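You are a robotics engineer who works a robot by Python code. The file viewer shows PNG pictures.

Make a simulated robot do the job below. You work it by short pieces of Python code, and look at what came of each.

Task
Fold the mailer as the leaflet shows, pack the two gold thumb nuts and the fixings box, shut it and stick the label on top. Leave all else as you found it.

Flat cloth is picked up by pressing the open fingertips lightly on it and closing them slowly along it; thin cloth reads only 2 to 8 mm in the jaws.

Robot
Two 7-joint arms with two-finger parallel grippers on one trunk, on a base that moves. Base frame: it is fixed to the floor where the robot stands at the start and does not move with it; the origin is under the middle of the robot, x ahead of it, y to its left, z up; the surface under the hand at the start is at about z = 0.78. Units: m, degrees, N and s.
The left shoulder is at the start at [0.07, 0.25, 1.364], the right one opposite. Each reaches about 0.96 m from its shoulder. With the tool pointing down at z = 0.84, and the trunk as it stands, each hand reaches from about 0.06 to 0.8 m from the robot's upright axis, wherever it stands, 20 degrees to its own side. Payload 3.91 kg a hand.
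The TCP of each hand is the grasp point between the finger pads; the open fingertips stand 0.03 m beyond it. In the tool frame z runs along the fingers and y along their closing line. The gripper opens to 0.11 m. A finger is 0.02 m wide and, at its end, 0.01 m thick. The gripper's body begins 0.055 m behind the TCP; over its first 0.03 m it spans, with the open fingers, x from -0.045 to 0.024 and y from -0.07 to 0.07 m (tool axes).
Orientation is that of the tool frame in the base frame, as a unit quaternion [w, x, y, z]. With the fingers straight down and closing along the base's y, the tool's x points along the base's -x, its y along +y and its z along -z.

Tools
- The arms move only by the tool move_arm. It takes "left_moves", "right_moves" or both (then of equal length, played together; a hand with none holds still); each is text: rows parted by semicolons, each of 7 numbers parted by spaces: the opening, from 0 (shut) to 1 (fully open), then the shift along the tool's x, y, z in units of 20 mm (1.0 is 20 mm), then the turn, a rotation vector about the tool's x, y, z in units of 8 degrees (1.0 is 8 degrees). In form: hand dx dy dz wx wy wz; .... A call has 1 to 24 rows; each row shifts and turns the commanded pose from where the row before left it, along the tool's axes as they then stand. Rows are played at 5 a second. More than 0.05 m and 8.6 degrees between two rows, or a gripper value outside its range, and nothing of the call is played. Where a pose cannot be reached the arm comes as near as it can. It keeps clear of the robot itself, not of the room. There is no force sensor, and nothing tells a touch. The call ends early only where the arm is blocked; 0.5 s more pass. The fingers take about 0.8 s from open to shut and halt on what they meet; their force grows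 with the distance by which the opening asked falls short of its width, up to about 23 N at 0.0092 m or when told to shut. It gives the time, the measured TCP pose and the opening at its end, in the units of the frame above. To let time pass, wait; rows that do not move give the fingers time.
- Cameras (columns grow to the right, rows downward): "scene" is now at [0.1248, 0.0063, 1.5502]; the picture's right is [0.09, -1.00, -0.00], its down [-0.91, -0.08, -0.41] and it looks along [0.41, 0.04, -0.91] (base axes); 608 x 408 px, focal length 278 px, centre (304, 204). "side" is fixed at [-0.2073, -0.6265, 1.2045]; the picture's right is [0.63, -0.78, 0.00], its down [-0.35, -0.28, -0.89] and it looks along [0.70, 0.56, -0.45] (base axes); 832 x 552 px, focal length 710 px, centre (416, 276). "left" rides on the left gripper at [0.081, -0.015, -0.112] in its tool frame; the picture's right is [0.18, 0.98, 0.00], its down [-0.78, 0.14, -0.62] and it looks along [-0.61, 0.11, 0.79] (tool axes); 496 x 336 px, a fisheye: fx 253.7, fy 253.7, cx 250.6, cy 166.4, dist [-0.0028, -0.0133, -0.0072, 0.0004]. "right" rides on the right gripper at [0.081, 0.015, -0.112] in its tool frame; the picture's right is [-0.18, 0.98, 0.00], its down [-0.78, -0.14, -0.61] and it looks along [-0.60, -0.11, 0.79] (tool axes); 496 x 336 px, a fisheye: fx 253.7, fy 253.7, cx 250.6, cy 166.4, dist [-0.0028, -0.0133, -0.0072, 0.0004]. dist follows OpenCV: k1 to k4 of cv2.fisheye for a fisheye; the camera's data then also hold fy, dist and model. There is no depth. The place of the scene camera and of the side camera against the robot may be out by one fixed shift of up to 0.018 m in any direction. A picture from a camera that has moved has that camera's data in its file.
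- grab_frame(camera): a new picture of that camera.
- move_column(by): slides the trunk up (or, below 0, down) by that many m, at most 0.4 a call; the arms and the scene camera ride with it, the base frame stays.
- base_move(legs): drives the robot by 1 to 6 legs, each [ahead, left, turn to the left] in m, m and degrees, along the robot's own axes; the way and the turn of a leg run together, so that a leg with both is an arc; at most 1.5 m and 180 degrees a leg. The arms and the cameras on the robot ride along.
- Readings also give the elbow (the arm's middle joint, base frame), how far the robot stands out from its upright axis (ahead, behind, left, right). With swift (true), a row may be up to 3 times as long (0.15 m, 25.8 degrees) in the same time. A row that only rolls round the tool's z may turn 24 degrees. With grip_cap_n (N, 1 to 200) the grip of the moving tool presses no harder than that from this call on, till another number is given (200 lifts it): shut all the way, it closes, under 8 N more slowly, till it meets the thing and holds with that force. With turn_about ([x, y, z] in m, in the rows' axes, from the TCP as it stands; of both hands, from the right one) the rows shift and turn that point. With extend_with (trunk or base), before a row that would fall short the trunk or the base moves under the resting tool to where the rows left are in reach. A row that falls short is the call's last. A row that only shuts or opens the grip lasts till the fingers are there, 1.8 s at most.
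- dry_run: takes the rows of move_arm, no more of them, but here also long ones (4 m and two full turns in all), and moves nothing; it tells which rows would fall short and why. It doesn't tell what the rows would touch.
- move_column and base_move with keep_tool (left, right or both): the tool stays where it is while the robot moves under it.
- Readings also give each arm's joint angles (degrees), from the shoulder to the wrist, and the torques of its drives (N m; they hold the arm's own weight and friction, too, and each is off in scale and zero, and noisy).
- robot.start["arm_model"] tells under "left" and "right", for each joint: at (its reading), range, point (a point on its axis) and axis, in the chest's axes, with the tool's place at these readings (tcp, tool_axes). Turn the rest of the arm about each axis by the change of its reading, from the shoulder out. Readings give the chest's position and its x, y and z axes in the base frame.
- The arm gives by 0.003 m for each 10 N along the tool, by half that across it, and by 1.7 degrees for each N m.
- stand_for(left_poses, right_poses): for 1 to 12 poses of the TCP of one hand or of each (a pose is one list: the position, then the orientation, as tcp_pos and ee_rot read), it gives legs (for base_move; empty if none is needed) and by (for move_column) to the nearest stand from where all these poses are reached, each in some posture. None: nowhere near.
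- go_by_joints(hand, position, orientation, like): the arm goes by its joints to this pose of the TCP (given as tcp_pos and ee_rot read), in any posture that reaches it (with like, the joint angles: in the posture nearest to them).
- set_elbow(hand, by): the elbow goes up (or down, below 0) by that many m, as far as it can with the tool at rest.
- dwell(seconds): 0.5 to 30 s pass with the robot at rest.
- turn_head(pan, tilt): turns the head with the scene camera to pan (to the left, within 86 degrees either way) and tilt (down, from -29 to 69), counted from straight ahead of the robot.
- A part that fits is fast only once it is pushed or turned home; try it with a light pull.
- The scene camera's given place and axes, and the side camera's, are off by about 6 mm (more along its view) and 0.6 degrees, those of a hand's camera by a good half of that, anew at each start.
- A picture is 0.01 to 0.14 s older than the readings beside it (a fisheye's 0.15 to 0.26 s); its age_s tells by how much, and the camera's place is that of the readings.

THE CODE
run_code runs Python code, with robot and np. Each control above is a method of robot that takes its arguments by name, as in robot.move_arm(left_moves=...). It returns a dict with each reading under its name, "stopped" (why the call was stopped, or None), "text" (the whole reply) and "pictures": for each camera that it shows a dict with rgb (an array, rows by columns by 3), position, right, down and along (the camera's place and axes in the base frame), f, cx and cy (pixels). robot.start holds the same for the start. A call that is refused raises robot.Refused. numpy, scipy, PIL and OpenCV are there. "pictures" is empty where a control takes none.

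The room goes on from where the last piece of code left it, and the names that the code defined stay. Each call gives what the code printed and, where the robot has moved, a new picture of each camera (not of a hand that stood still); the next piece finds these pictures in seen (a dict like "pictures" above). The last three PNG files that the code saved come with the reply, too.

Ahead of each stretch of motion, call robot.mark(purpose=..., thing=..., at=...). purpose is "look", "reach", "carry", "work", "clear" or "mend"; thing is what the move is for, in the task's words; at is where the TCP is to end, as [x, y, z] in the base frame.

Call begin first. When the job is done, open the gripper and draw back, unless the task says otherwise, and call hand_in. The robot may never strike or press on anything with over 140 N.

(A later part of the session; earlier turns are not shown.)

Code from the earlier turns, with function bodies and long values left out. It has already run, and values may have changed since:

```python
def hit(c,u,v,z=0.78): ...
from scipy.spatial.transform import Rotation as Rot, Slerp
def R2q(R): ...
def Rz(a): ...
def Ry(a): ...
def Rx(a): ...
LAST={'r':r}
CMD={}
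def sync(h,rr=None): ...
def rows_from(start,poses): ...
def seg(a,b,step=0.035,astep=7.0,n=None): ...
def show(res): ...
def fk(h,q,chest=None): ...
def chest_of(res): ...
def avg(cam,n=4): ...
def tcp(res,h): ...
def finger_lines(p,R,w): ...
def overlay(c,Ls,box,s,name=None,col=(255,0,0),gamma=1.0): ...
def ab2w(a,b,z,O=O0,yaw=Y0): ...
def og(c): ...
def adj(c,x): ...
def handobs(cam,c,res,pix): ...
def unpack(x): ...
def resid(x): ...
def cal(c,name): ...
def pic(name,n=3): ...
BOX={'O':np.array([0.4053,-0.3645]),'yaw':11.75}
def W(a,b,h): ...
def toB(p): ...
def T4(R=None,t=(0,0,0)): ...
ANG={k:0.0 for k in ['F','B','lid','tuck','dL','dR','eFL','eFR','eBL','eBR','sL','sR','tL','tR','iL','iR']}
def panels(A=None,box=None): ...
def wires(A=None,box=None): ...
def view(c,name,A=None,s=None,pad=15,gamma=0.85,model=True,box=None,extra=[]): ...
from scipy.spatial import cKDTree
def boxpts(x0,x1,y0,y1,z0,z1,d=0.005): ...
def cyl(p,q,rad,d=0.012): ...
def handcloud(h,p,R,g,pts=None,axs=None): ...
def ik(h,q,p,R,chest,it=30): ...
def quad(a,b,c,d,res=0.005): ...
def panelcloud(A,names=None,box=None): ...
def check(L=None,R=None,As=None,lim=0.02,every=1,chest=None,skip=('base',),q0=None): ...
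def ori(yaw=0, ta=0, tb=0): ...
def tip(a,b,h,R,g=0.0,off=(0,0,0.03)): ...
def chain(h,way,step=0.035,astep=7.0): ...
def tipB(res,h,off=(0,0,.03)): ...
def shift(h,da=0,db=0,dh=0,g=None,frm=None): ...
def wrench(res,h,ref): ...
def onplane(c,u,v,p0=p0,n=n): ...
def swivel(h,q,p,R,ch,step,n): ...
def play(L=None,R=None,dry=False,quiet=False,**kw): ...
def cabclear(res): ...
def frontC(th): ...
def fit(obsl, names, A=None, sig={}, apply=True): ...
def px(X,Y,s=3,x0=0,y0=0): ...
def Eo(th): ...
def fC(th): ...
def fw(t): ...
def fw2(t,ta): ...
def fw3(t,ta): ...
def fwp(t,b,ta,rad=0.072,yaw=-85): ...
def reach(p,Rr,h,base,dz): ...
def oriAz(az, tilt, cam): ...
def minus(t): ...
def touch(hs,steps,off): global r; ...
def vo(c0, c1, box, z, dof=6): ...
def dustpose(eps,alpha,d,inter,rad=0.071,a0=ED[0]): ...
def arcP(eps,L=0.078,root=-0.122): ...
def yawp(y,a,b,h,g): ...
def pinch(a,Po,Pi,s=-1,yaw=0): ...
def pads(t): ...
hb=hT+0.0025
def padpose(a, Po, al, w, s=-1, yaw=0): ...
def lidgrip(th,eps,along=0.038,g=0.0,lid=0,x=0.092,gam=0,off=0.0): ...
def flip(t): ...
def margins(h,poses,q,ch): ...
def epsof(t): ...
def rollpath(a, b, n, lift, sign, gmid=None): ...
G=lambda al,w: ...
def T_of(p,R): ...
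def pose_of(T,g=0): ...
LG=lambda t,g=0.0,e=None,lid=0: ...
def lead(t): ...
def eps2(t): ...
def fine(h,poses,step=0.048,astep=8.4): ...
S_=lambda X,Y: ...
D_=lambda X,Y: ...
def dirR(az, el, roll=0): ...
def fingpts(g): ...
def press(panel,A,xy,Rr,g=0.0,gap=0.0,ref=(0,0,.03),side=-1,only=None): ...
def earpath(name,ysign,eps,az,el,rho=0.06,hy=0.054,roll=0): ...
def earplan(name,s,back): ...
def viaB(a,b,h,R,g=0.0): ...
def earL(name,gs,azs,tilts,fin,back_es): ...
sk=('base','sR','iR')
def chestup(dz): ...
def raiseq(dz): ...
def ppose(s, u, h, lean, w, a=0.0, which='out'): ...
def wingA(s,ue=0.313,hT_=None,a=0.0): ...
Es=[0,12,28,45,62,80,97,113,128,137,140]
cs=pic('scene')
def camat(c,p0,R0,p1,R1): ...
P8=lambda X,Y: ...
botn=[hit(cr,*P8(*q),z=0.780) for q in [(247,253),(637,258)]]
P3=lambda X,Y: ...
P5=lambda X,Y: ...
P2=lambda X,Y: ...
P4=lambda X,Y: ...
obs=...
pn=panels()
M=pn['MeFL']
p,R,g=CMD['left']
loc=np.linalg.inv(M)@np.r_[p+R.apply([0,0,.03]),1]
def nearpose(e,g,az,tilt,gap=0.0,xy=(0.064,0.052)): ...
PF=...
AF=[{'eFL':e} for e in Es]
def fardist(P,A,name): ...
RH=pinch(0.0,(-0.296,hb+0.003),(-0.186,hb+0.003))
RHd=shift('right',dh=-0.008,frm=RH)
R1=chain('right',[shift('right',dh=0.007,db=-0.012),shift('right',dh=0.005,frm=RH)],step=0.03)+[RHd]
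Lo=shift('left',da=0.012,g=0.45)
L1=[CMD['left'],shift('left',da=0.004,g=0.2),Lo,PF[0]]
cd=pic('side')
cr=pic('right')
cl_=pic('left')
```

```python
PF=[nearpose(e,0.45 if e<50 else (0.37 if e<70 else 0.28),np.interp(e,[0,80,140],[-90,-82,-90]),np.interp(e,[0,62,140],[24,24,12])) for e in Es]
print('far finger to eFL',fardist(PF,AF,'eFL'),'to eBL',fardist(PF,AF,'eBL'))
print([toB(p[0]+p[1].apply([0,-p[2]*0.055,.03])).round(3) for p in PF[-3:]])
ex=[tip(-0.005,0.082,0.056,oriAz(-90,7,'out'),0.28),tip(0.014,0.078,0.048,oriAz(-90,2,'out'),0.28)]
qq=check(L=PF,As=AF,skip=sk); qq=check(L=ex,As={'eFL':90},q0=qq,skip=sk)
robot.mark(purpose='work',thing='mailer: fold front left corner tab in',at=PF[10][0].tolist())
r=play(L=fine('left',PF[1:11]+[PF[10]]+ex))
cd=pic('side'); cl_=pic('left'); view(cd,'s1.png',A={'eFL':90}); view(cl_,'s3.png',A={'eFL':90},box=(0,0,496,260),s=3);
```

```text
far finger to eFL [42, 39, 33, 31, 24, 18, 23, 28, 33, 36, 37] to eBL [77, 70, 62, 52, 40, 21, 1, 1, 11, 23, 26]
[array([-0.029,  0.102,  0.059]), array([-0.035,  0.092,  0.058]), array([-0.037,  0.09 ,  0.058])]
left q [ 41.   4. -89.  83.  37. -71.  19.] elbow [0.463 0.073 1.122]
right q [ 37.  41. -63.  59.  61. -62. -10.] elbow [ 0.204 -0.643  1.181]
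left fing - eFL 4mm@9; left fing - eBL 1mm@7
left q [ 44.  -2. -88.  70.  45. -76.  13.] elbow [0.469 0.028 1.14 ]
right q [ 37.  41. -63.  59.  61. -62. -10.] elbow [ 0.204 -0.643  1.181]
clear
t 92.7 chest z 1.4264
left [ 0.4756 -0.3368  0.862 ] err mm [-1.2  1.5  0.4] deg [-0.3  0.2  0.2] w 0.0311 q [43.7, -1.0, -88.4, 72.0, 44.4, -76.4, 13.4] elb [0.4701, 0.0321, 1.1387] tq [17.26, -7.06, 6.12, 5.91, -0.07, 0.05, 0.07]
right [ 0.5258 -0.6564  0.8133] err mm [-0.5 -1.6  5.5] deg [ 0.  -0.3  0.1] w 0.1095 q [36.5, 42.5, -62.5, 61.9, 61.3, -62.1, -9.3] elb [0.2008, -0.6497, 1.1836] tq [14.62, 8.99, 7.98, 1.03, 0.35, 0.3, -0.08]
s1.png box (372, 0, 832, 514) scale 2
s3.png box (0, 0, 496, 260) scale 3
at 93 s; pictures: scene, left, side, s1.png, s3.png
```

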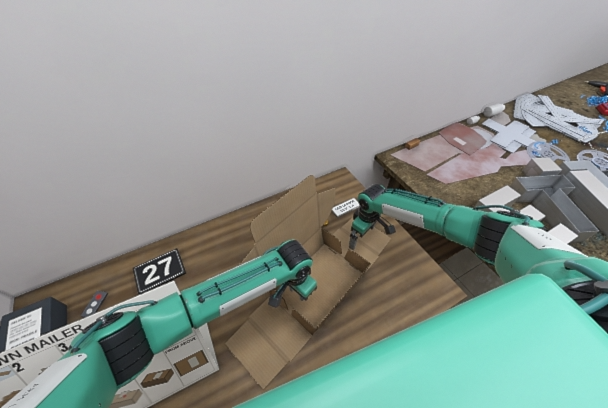

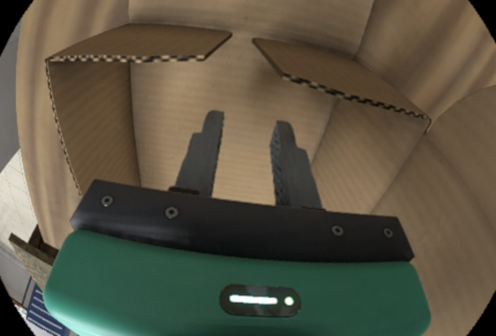

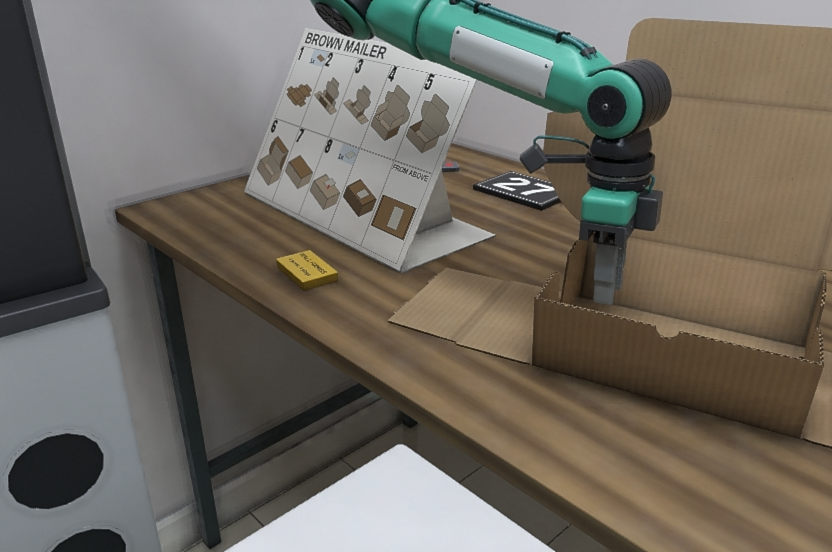

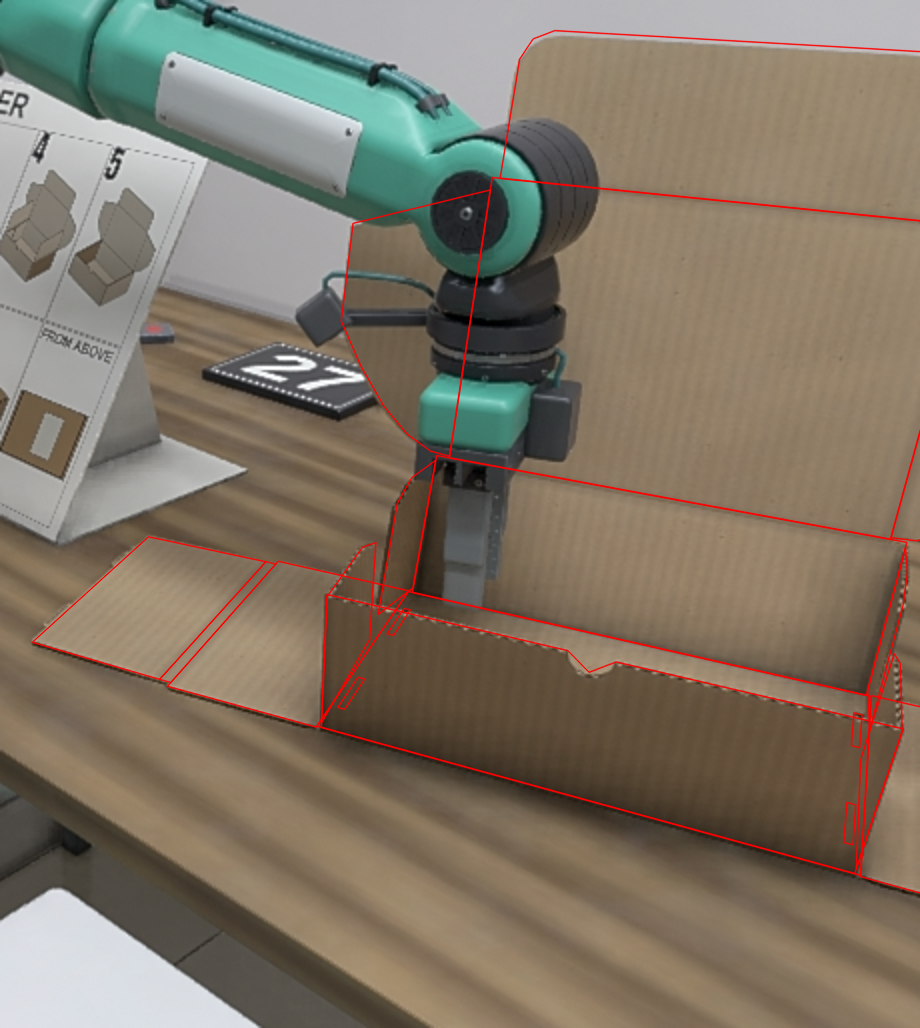

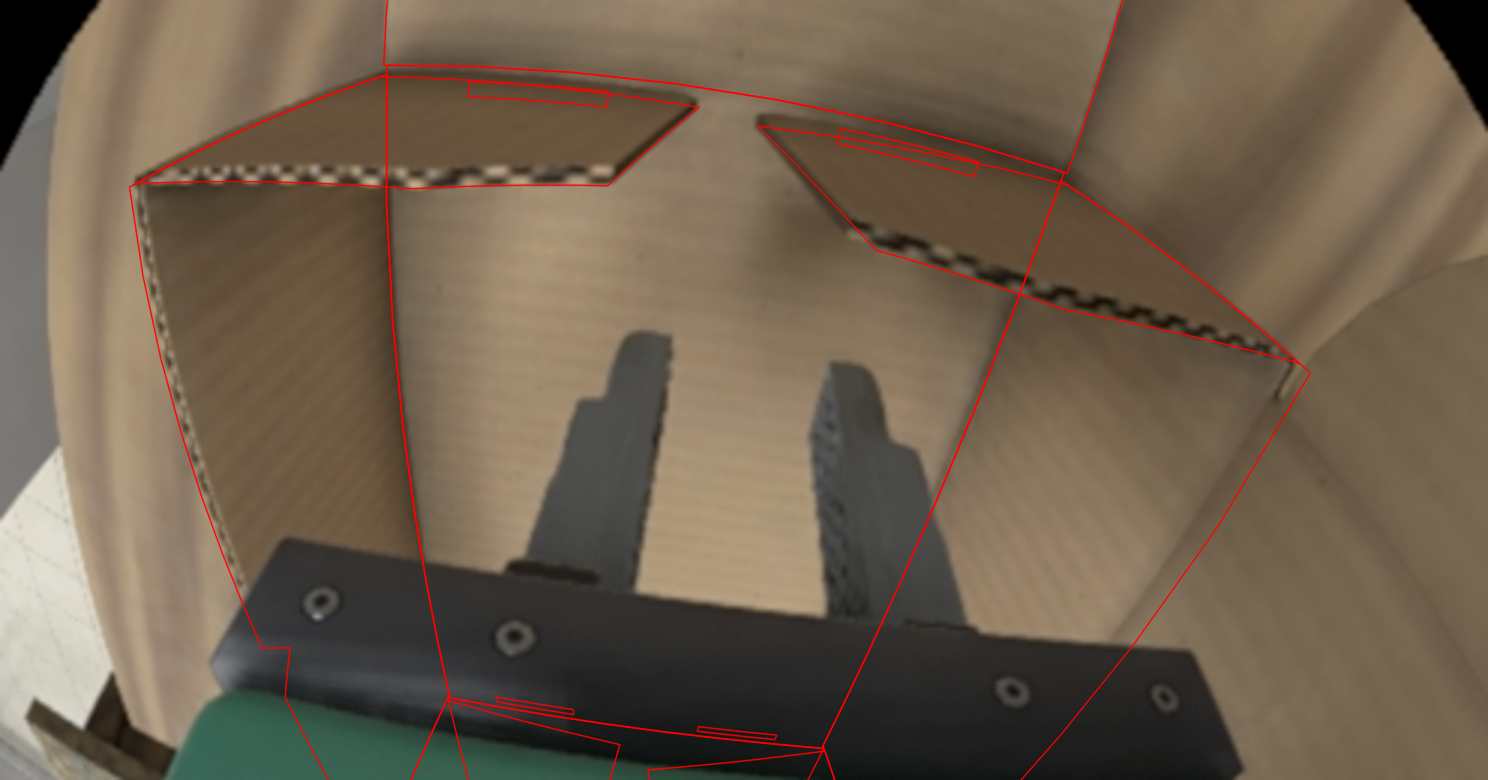

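```python
ANG['eFL']=90
LH0=tip(0.003,0.08,hb+0.003,oriAz(-90,0,'out'),0.7); LH=shift('left',dh=-0.0075,frm=LH0)
L1=chain('left',[LH0],step=0.016)+[LH]
WR,AR_=wingA(-1)
R1=[shift('right',dh=0.013),shift('right',dh=0.005,db=0.003,frm=WR[0]),WR[0]]
check(L=L1,R=R1,skip=sk)
robot.mark(purpose='reach',thing='mailer: right side wing, left hand holds the floor',at=WR[0][0].tolist())
r=play(L=L1,R=R1); FREE_R=r
cr=pic('right'); view(cr,'s2.png',box=(60,0,260,230),s=5);
print(tipB(r,'right',(0,-0.055,0.03)),tipB(r,'right',(0,0.055,0.03)), tipB(r,'left'))
```

```text
left q [ 41.  -6. -90.  60.  44. -72.  10.] elbow [0.445 0.007 1.128]
right q [ 38.  41. -62.  56.  65. -63. -16.] elbow [ 0.21  -0.645  1.186]
right fing - tR 13mm@2
t 94.0 chest z 1.4267
left [ 0.4648 -0.3372  0.8124] err mm [-1.   2.3  4.1] deg [-0.1  0.1  0.2] w 0.0763 q [40.7, -4.6, -89.8, 62.8, 42.8, -73.0, 11.1] elb [0.4519, 0.0168, 1.1235] tq [11.59, -7.16, 2.49, 3.14, 0.1, 1.43, 0.1]
right [ 0.5275 -0.6782  0.8152] err mm [-3.3 -1.1 -0.5] deg [-0.1 -0.3 -0. ] w 0.1101 q [37.5, 41.9, -61.2, 57.2, 64.4, -62.4, -14.8] elb [0.2031, -0.6467, 1.1871] tq [21.05, 10.85, 9.98, 2.05, 0.5, -0.17, -0.2]
s2.png box (60, 0, 260, 230) scale 5
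[-3.38867807e-03 -3.18481271e-01  3.06152478e-04] [-0.00331251 -0.20851215  0.00291125] [ 0.00245092  0.0824197  -0.00119994]
at 94 s; pictures: scene, right, left, side, s2.png
```

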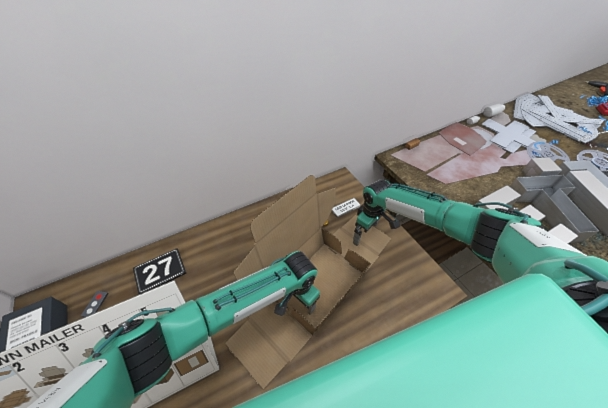

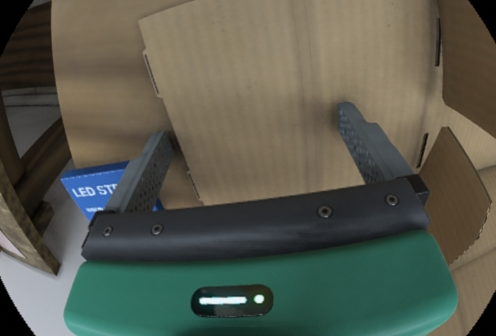

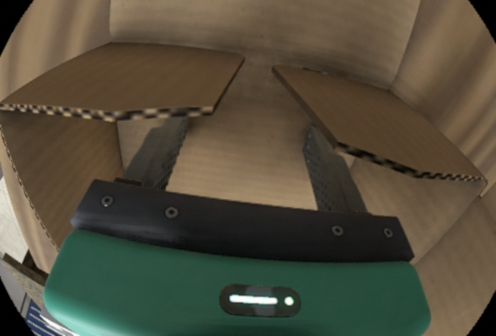

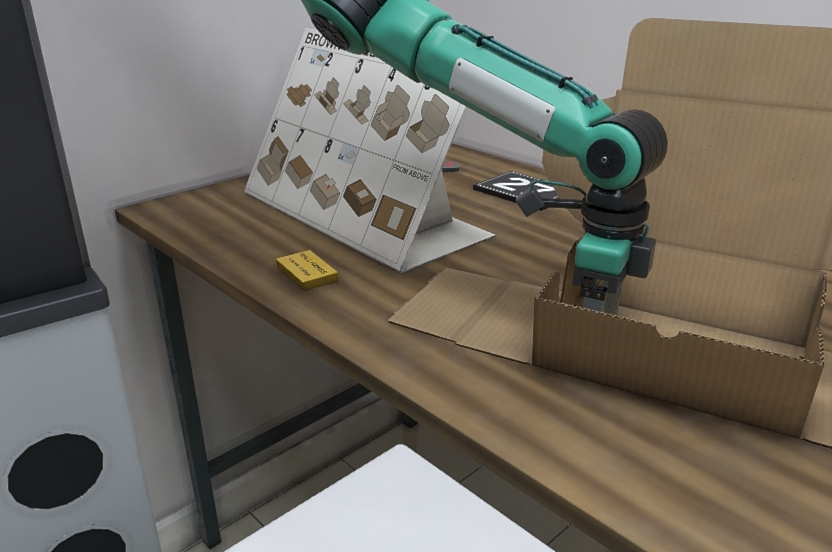

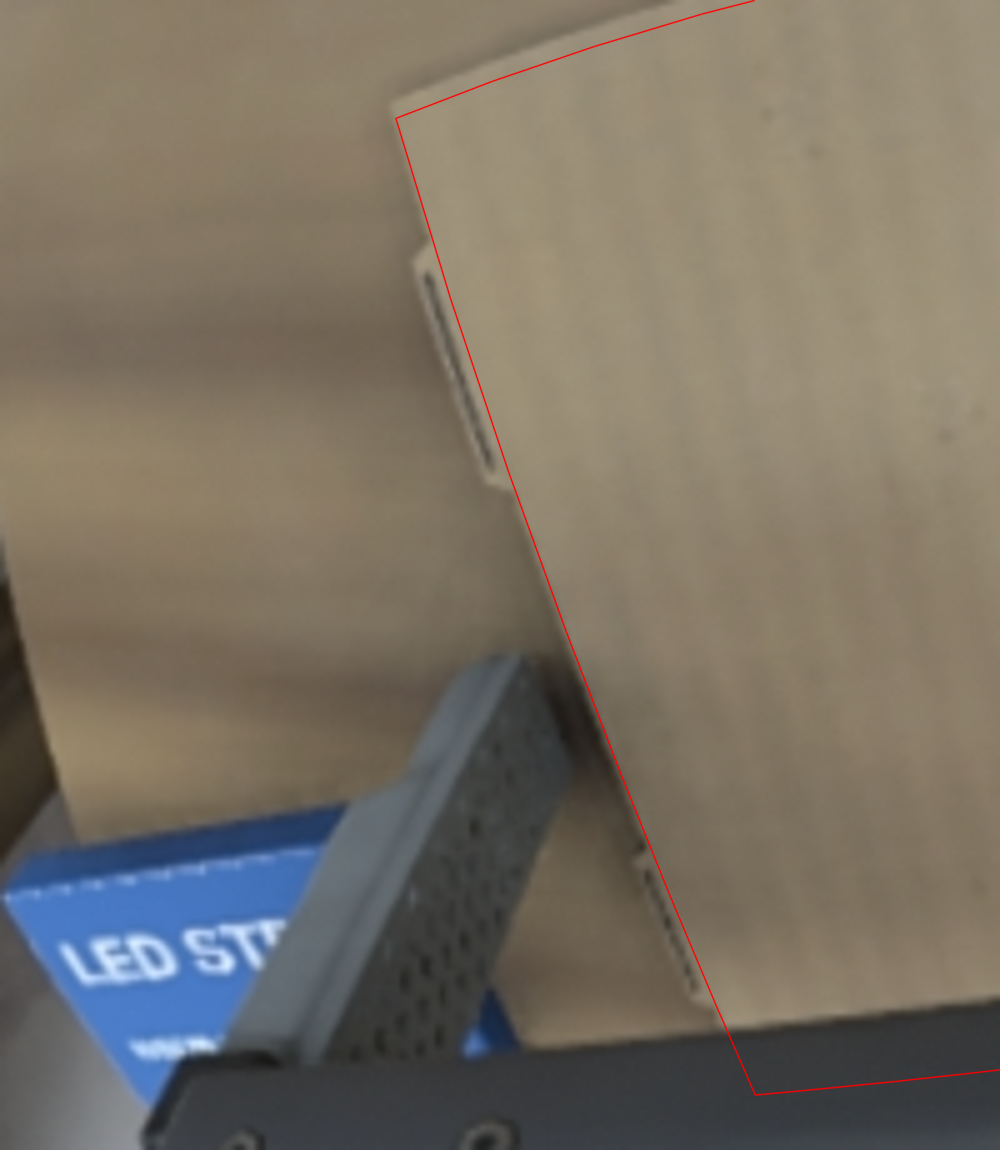

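```python
robot.mark(purpose='work',thing='mailer: raise right side wall',at=WR[-1][0].tolist())
P=[WR[1],WR[2],WR[2]]+WR[3:]
a=CMD['right']
for p in P: print(round(np.linalg.norm(p[0]-a[0]),3),round(np.degrees((a[1].inv()*p[1]).magnitude()),1),end=' | '); a=p
print()
r=play(R=P,swift=True)
cd=pic('side'); cr=pic('right'); view(cd,'s1.png',A=AR_[-1],box=(560,120,832,480),s=3); view(cr,'s2.png',A=AR_[-1],box=(0,0,496,260),s=3);
```

```text
0.007 0.0 | 0.0 0.0 | 0.0 0.0 | 0.01 7.9 | 0.011 9.2 | 0.012 9.6 | 0.03 7.3 | 0.03 8.0 | 0.034 8.0 | 0.037 7.0 | 0.038 5.0 | 0.038 0.0 | 0.027 0.0 | 0.02 0.0 | 0.014 0.0 | 
t 97.5 chest z 1.4245
left [ 0.4647 -0.3375  0.8124] err mm [-1.1  2.   4.1] deg [-0.1  0.1  0.2] w 0.0764 q [40.8, -4.5, -89.8, 63.1, 42.9, -73.2, 11.2] elb [0.4489, 0.0167, 1.1231] tq [11.34, -7.25, 2.88, 2.76, 0.14, 1.3, -0.01]
right [ 0.4889 -0.4809  0.9754] err mm [-2.3  0.   0.9] deg [-0.3 -0.4 -0. ] w 0.045 q [38.2, 51.0, -61.7, 102.9, 66.3, -79.2, 18.3] elb [0.1714, -0.686, 1.2197] tq [17.38, 10.05, 12.41, 2.94, 0.64, -0.09, -0.23]
s1.png box (560, 120, 832, 480) scale 3
s2.png box (0, 0, 496, 260) scale 3
at 98 s; pictures: scene, right, side, s1.png, s2.png
```

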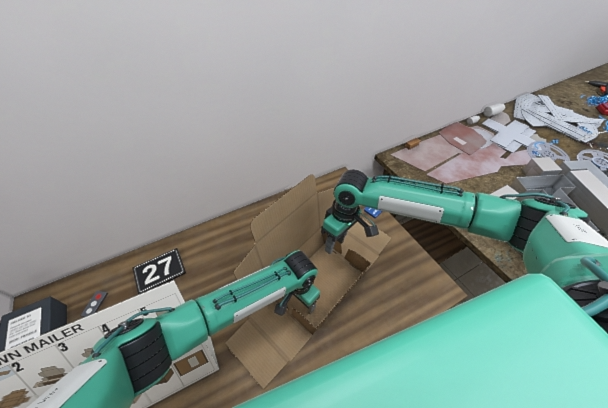

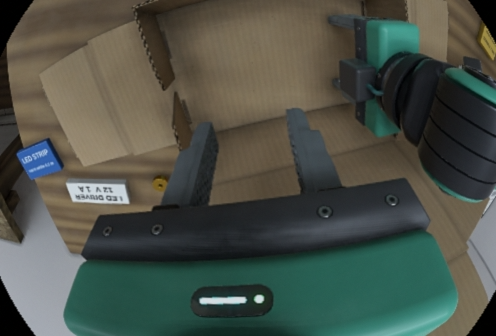

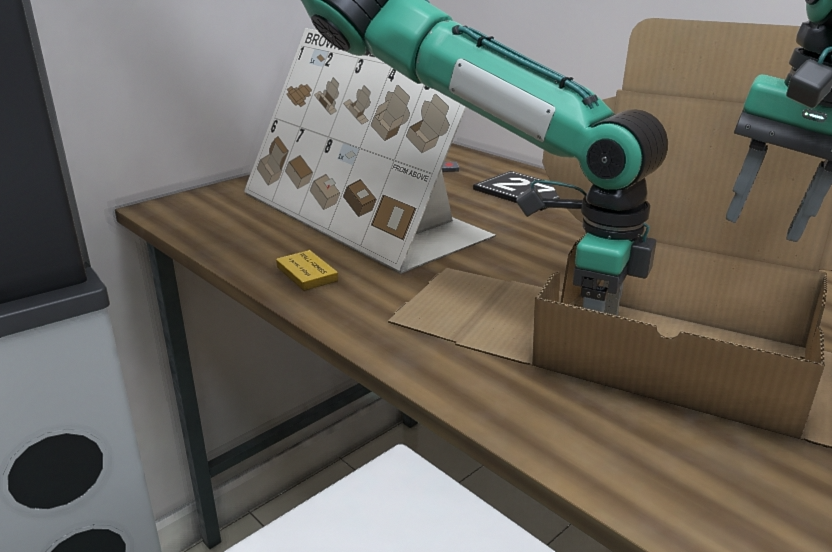

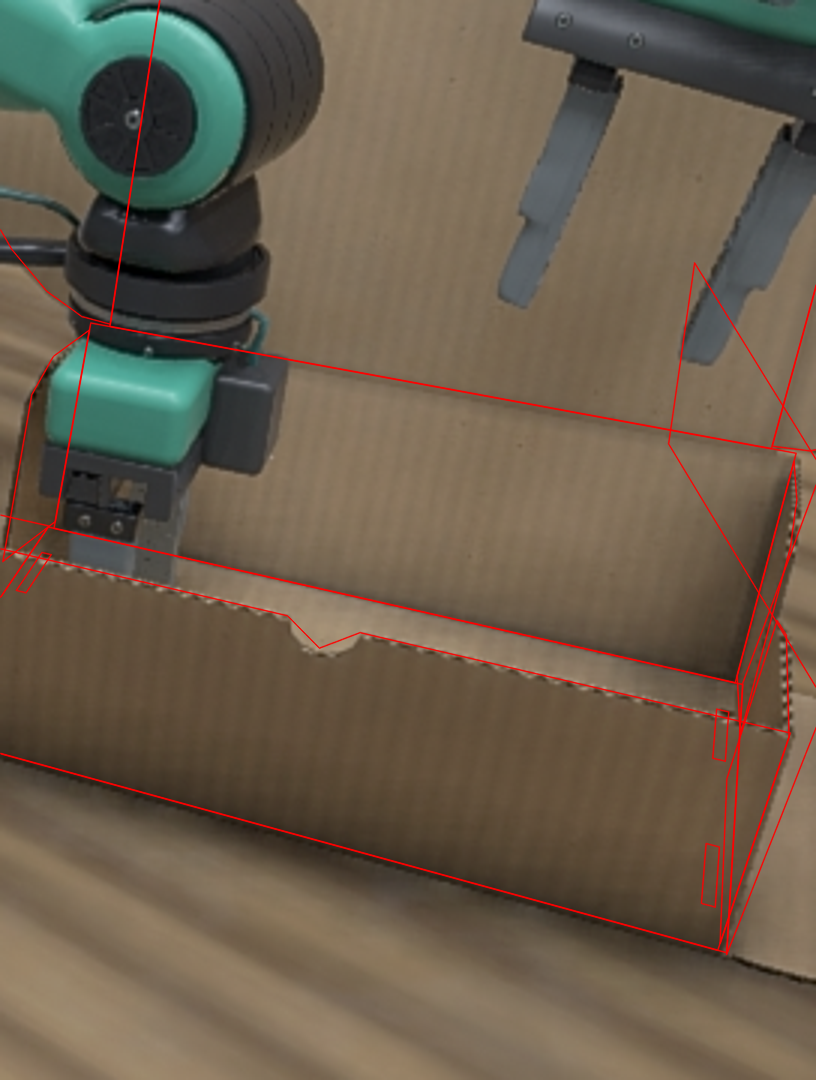

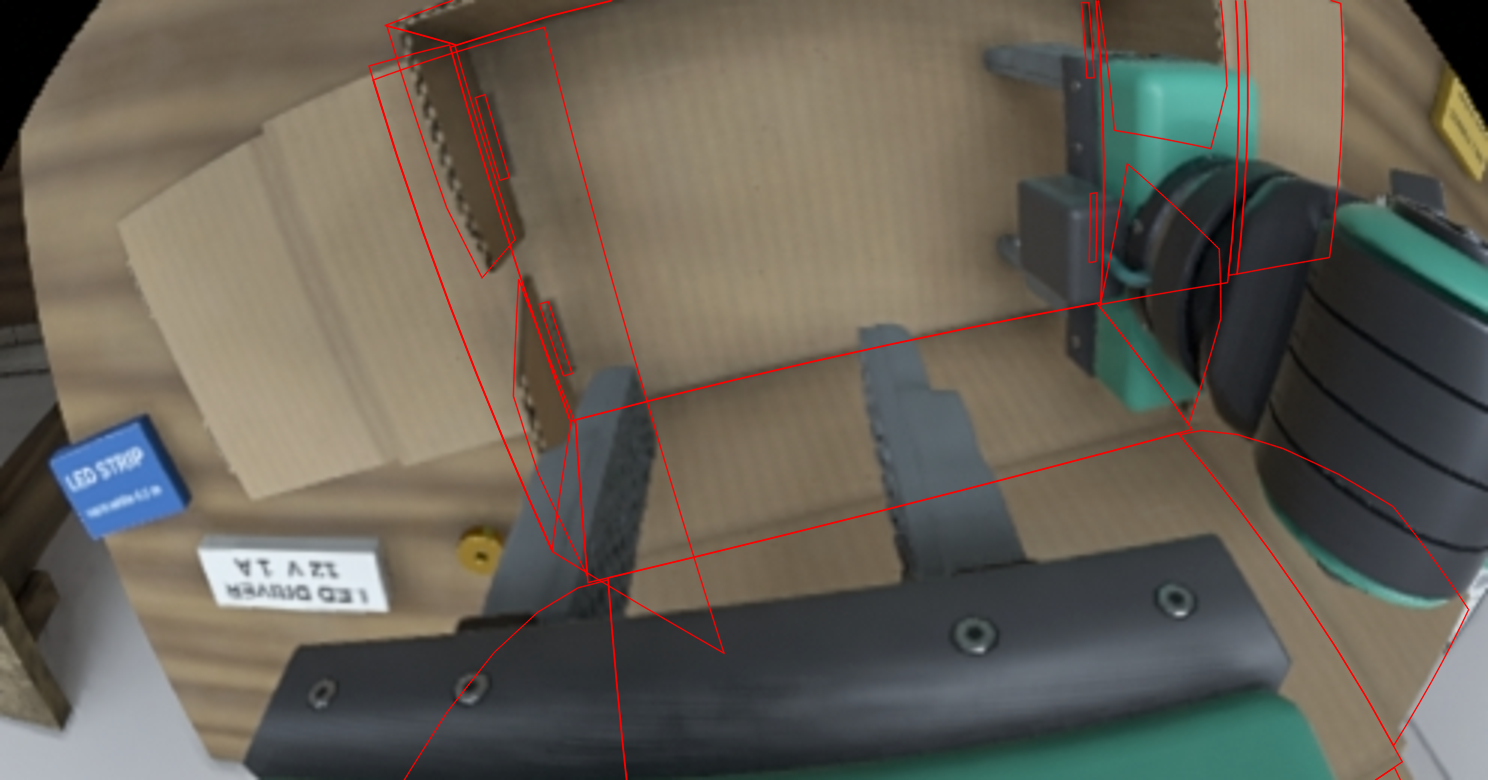

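```python
cs=pic('scene')
obs=[(cr,'iR',(0.085,-0.0805),P3(119,225)),(cr,'iR',(0.085,0.0805),P3(254,498)),(cr,'sR',(0.0885,-0.0875),P3(264,125)),(cr,'sR',(0.0885,0.0875),P3(403,466))]
fit(obs,['sR','iR'],apply=False)
view(cr,'s2.png',box=(0,0,250,220),s=5); view(cs,'s1.png',box=(330,190,420,290),s=10); view(cd,'s3.png',box=(760,330,832,480),s=7);
```

```text
{'sR': np.float64(-4.1), 'iR': np.float64(4.2)} res [-0.6 -0.8 -0.6 -0.4 -1.1 -0.3 -0.2 -1.1]
s2.png box (0, 0, 250, 220) scale 5
s1.png box (330, 190, 420, 290) scale 10
s3.png box (760, 330, 832, 480) scale 7
at 98 s; pictures: s2.png, s1.png, s3.png
```

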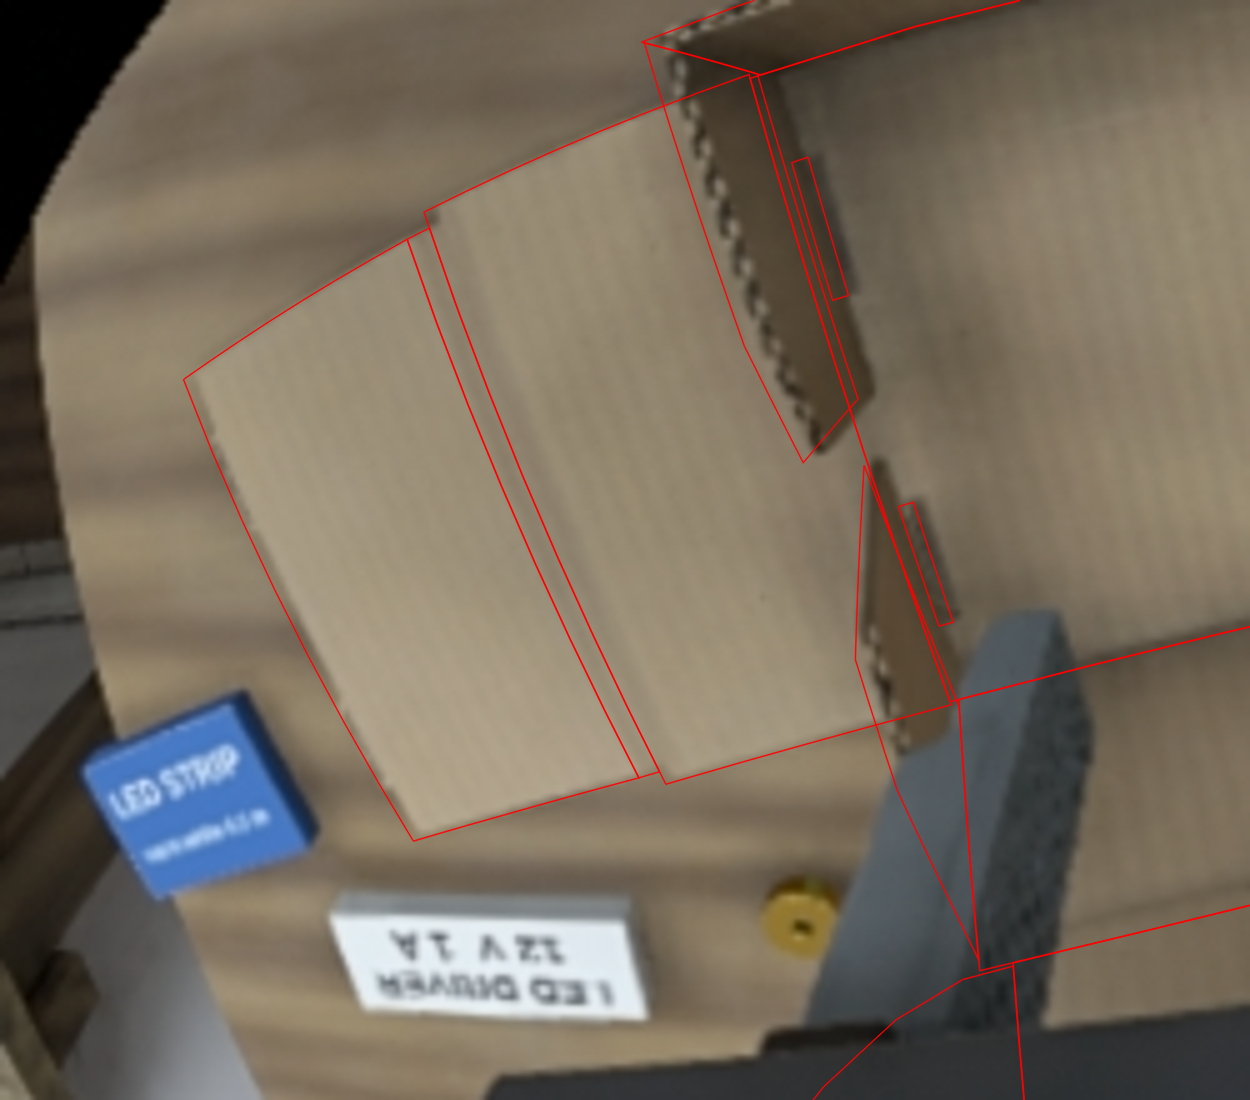

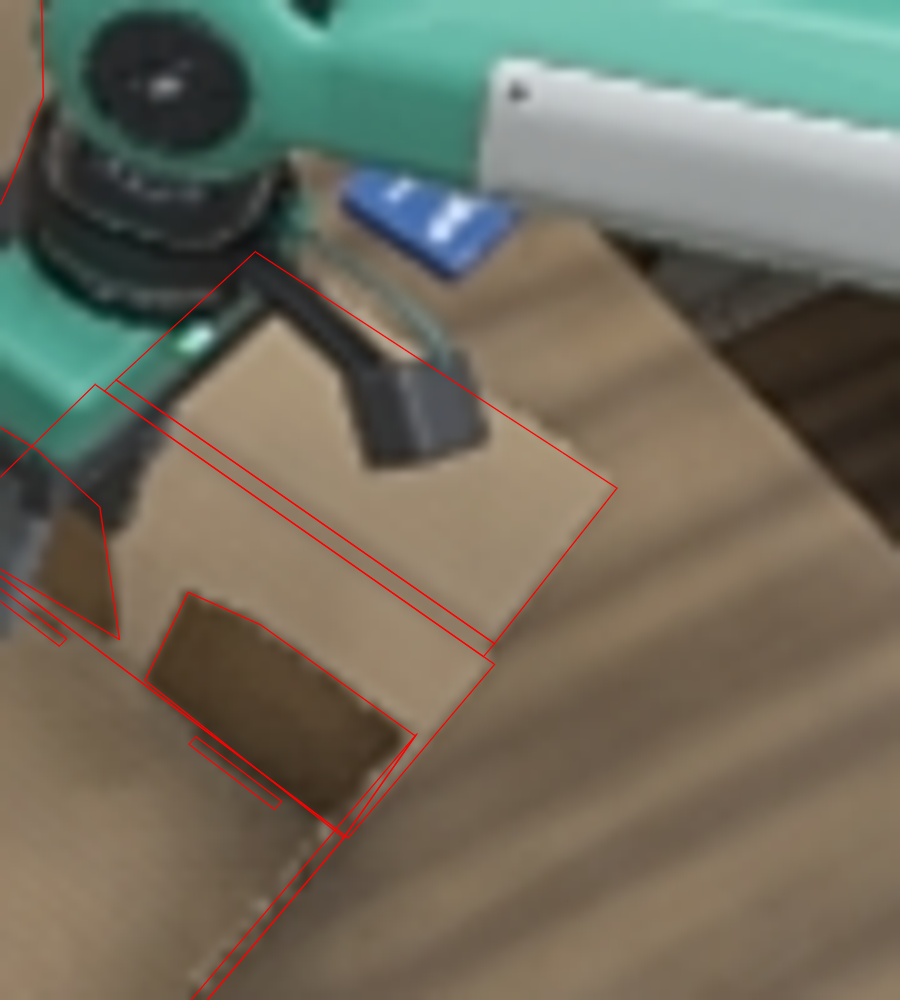

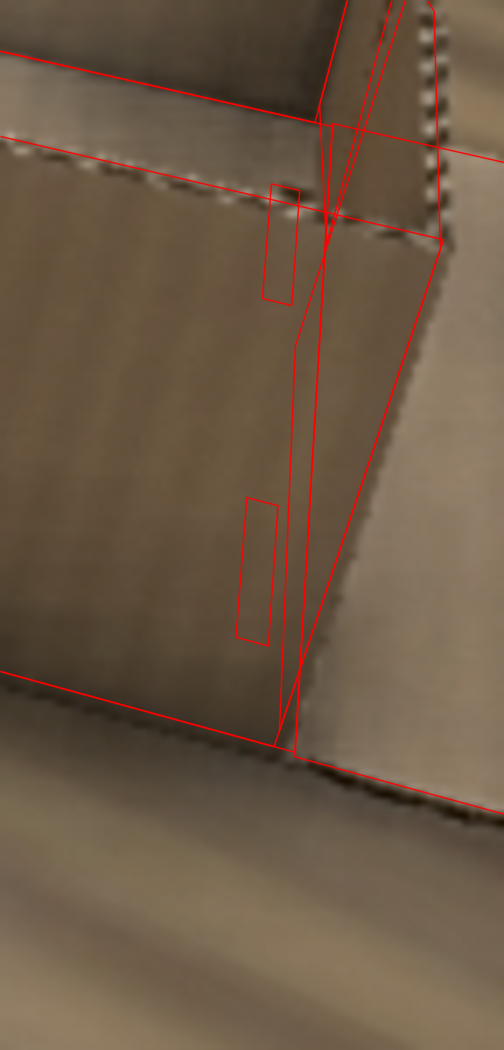

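```python
def rotB(p,axis,ang,pivot):
    D=Rz(BOX['yaw'])*Rot.from_rotvec(np.radians(ang)*np.array(axis,float))*Rz(-BOX['yaw']); c=W(*pivot)
    return [c+D.apply(p[0]-c),D*p[1],p[2]]
RV=oriAz(-90,0,'out')
GW=tip(-0.0865,0.06,0.045,RV,0.4); GWc=[GW[0],GW[1],0.0]
L1=chain('left',[tip(-0.003,0.078,0.05,RV,0.5),tip(-0.025,0.072,0.098,RV,0.4),tip(-0.062,0.065,0.108,RV,0.4),tip(-0.09,0.06,0.095,RV,0.4),tip(-0.09,0.06,0.06,RV,0.4),GW],step=0.04)+[GWc]
GWt=rotB(GWc,(1,0,0),-6,(0,0.1325,-0.003))
print(toB(GWt[0])-toB(GWc[0]))
RU=ori(0,ta=45,tb=15)
R0=tip(-0.105,-0.272,0.0105,RU,0); 
R1=chain('right',[tip(-0.045,-0.17,0.14,ori(0,ta=15,tb=12),0),tip(-0.10,-0.255,0.06,ori(0,ta=38,tb=15),0),R0],step=0.04,astep=7)
F=fingpts(0); print('lowest',min(toB(x)[2] for x in R0[0]+R0[1].apply(F)))
print(len(L1),len(R1))
qq=check(L=L1,R=R1,lim=0.03,skip=('base',)); print(margins('right',R1,LAST['r']['right_joint angles'],chest_of(LAST['r'])))
play(L=fine('left',L1),R=fine('right',R1),dry=True);
```

```text
[-4.16333634e-17  8.55038272e-03  7.15102143e-03]
lowest 0.0015988051692122915
9 10
left q [ 40. -10. -92.  69.  41. -81.  21.] elbow [ 0.427 -0.017  1.125]
right q [  5.  53. -34.  60. 130. -41. -88.] elbow [ 0.036 -0.664  1.179]
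left fing - F 0mm@8; right fing - iR 22mm@9; right cam - table 24mm@9
(array([71., 76., 87., 43., 34., 41., 84.]), np.float64(0.0002), array([  5.,  53., -34.,  60., 130., -41., -88.]), {'fing': np.float64(0.004), 'body': np.float64(0.041), 'cam': np.float64(0.024), 'arm': np.float64(0.088)})
every row is in reach
at 98 s; pictures: scene, side
```

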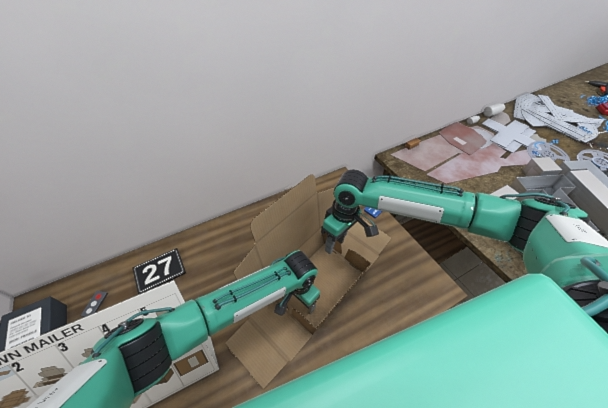

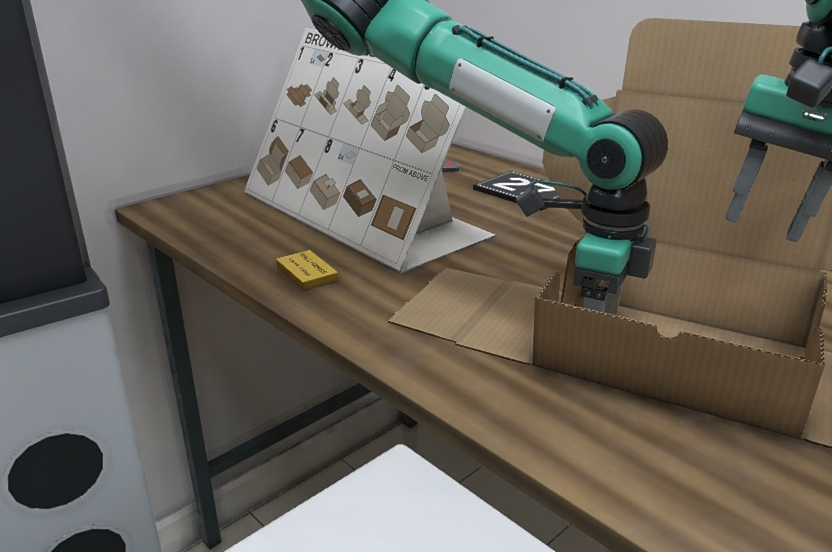

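```python
robot.mark(purpose='mend',thing='mailer: grip front wall to tip the box, right fingers to the wing edge',at=GW[0].tolist())
Lp=fine('left',L1)+[GWc]*2
r=play(L=Lp,R=fine('right',R1))
cd=pic('side'); cl_=pic('left'); view(cd,'s1.png',A={'F':90}); view(cl_,'s3.png',A={'F':90},box=(0,0,496,260),s=3);
```

```text
t 100.8 chest z 1.426
left [ 0.3794 -0.3747  0.857 ] err mm [-2.6  2.1 -1.6] deg [ 0.  -0.2 -0.4] w 0.0028 q [39.7, -9.0, -92.6, 71.0, 40.5, -80.5, 21.6] elb [0.4289, -0.0105, 1.1238] tq [14.66, -10.38, 5.81, 6.06, 0.06, -0.14, 0.05]
right [ 0.4135 -0.7223  0.811 ] err mm [ 2.5 -4.7 -3.6] deg [ 0.2 -0.3  0.1] w 0.0 q [4.4, 52.3, -31.8, 59.7, 128.4, -42.1, -88.1] elb [0.0351, -0.6593, 1.176] tq [10.27, 20.5, 10.2, 2.09, 1.06, -0.33, -0.25]
s1.png box (372, 0, 832, 514) scale 2
s3.png box (0, 0, 496, 260) scale 3
at 101 s; pictures: scene, right, left, side, s1.png, s3.png
```

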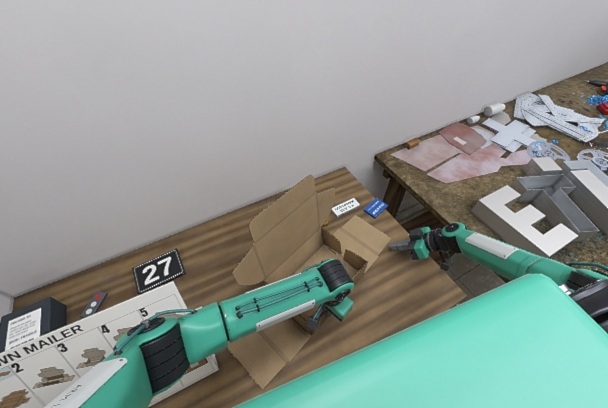

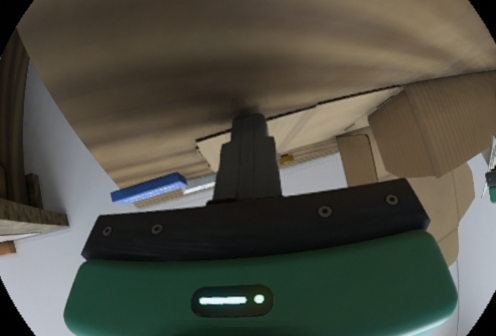

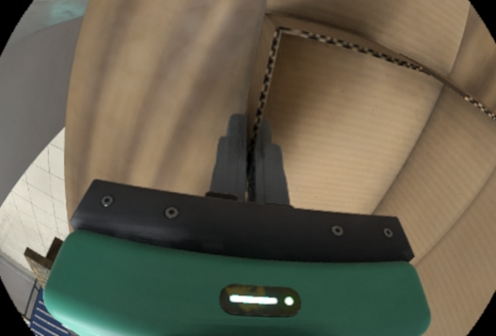

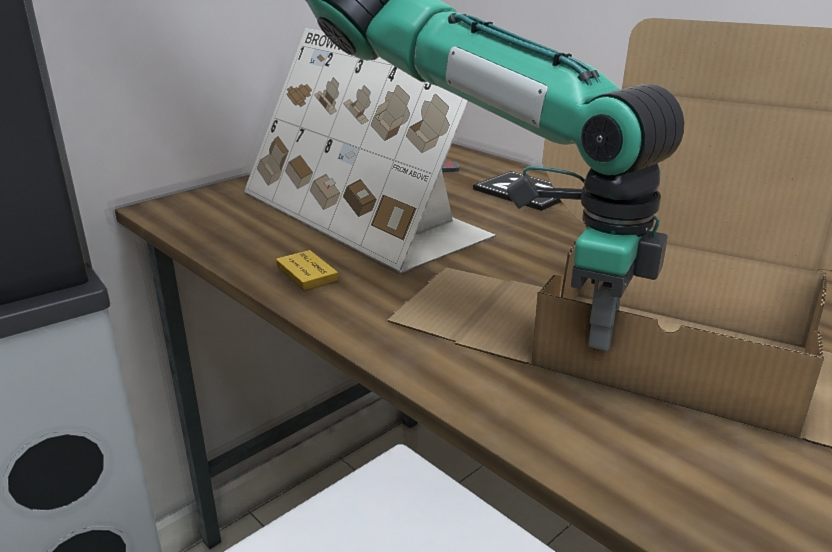

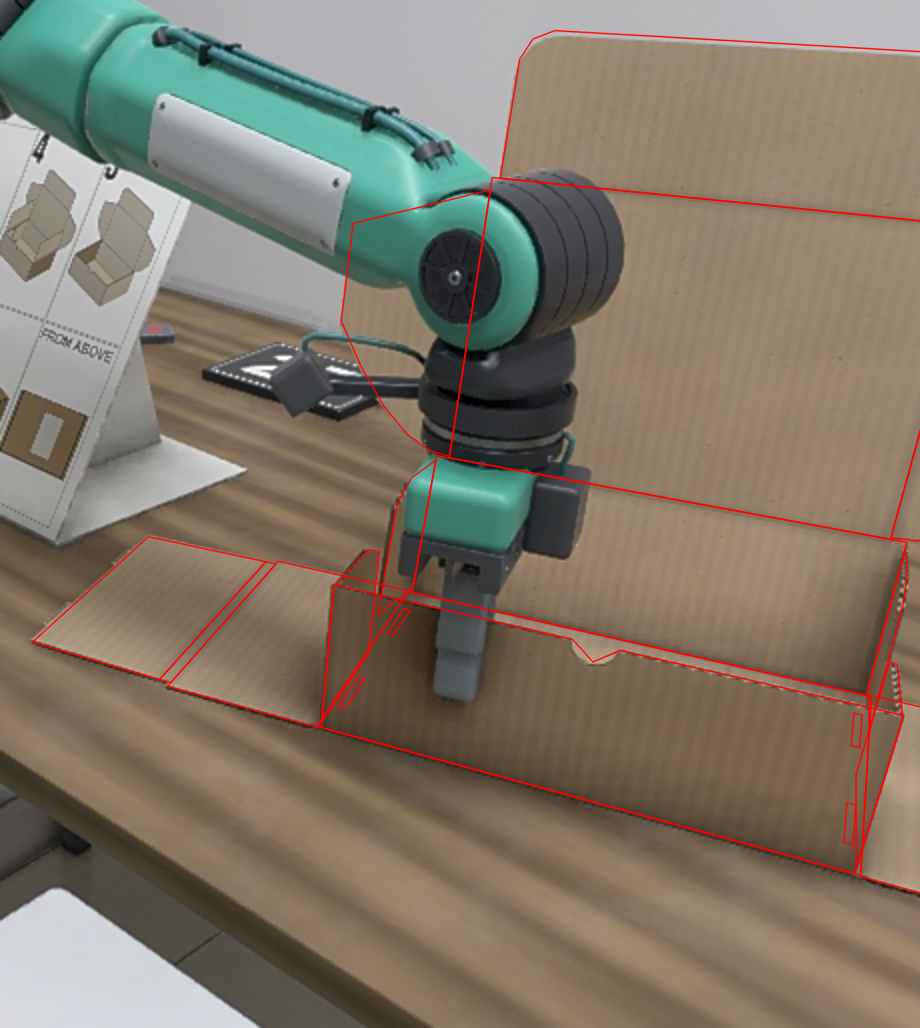

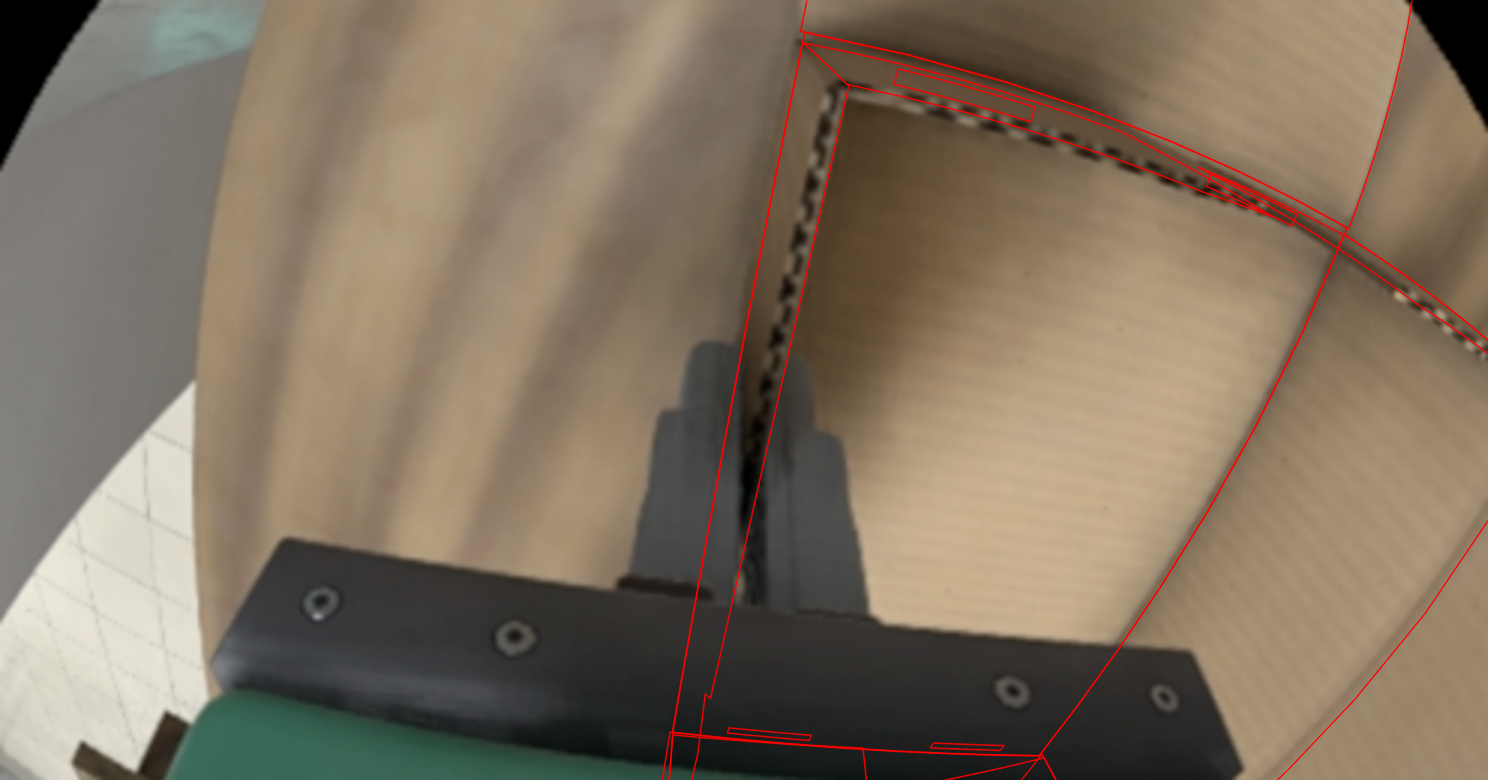

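```python
ANG['F']=89.5
robot.mark(purpose='work',thing='mailer: tip the box to lift the right wing',at=GWt[0].tolist())
r=play(L=[rotB(GWc,(1,0,0),-t,(0,0.1325,-0.003)) for t in (2,4,6)])
cr=pic('right'); view(cr,'s2.png',box=(150,40,450,220),s=5,model=False);
```

```text
t 101.9 chest z 1.426
left [ 0.3786 -0.367   0.8669] err mm [-1.7  1.4  1.1] deg [ 0.4  0.  -0.4] w 0.0028 q [39.3, -5.0, -92.5, 77.6, 37.4, -77.3, 23.6] elb [0.4386, 0.0122, 1.1184] tq [14.41, -10.41, 6.21, 6.34, -0.14, 0.21, 0.05]
right [ 0.4134 -0.7224  0.811 ] err mm [ 2.4 -4.8 -3.6] deg [ 0.2 -0.3  0.1] w 0.0 q [4.4, 52.3, -31.7, 59.7, 128.4, -42.2, -88.2] elb [0.0351, -0.6593, 1.176] tq [10.35, 20.12, 10.48, 1.78, 0.96, -0.45, -0.24]
s2.png box (150, 40, 450, 220) scale 5
at 102 s; pictures: scene, left, side, s2.png
```

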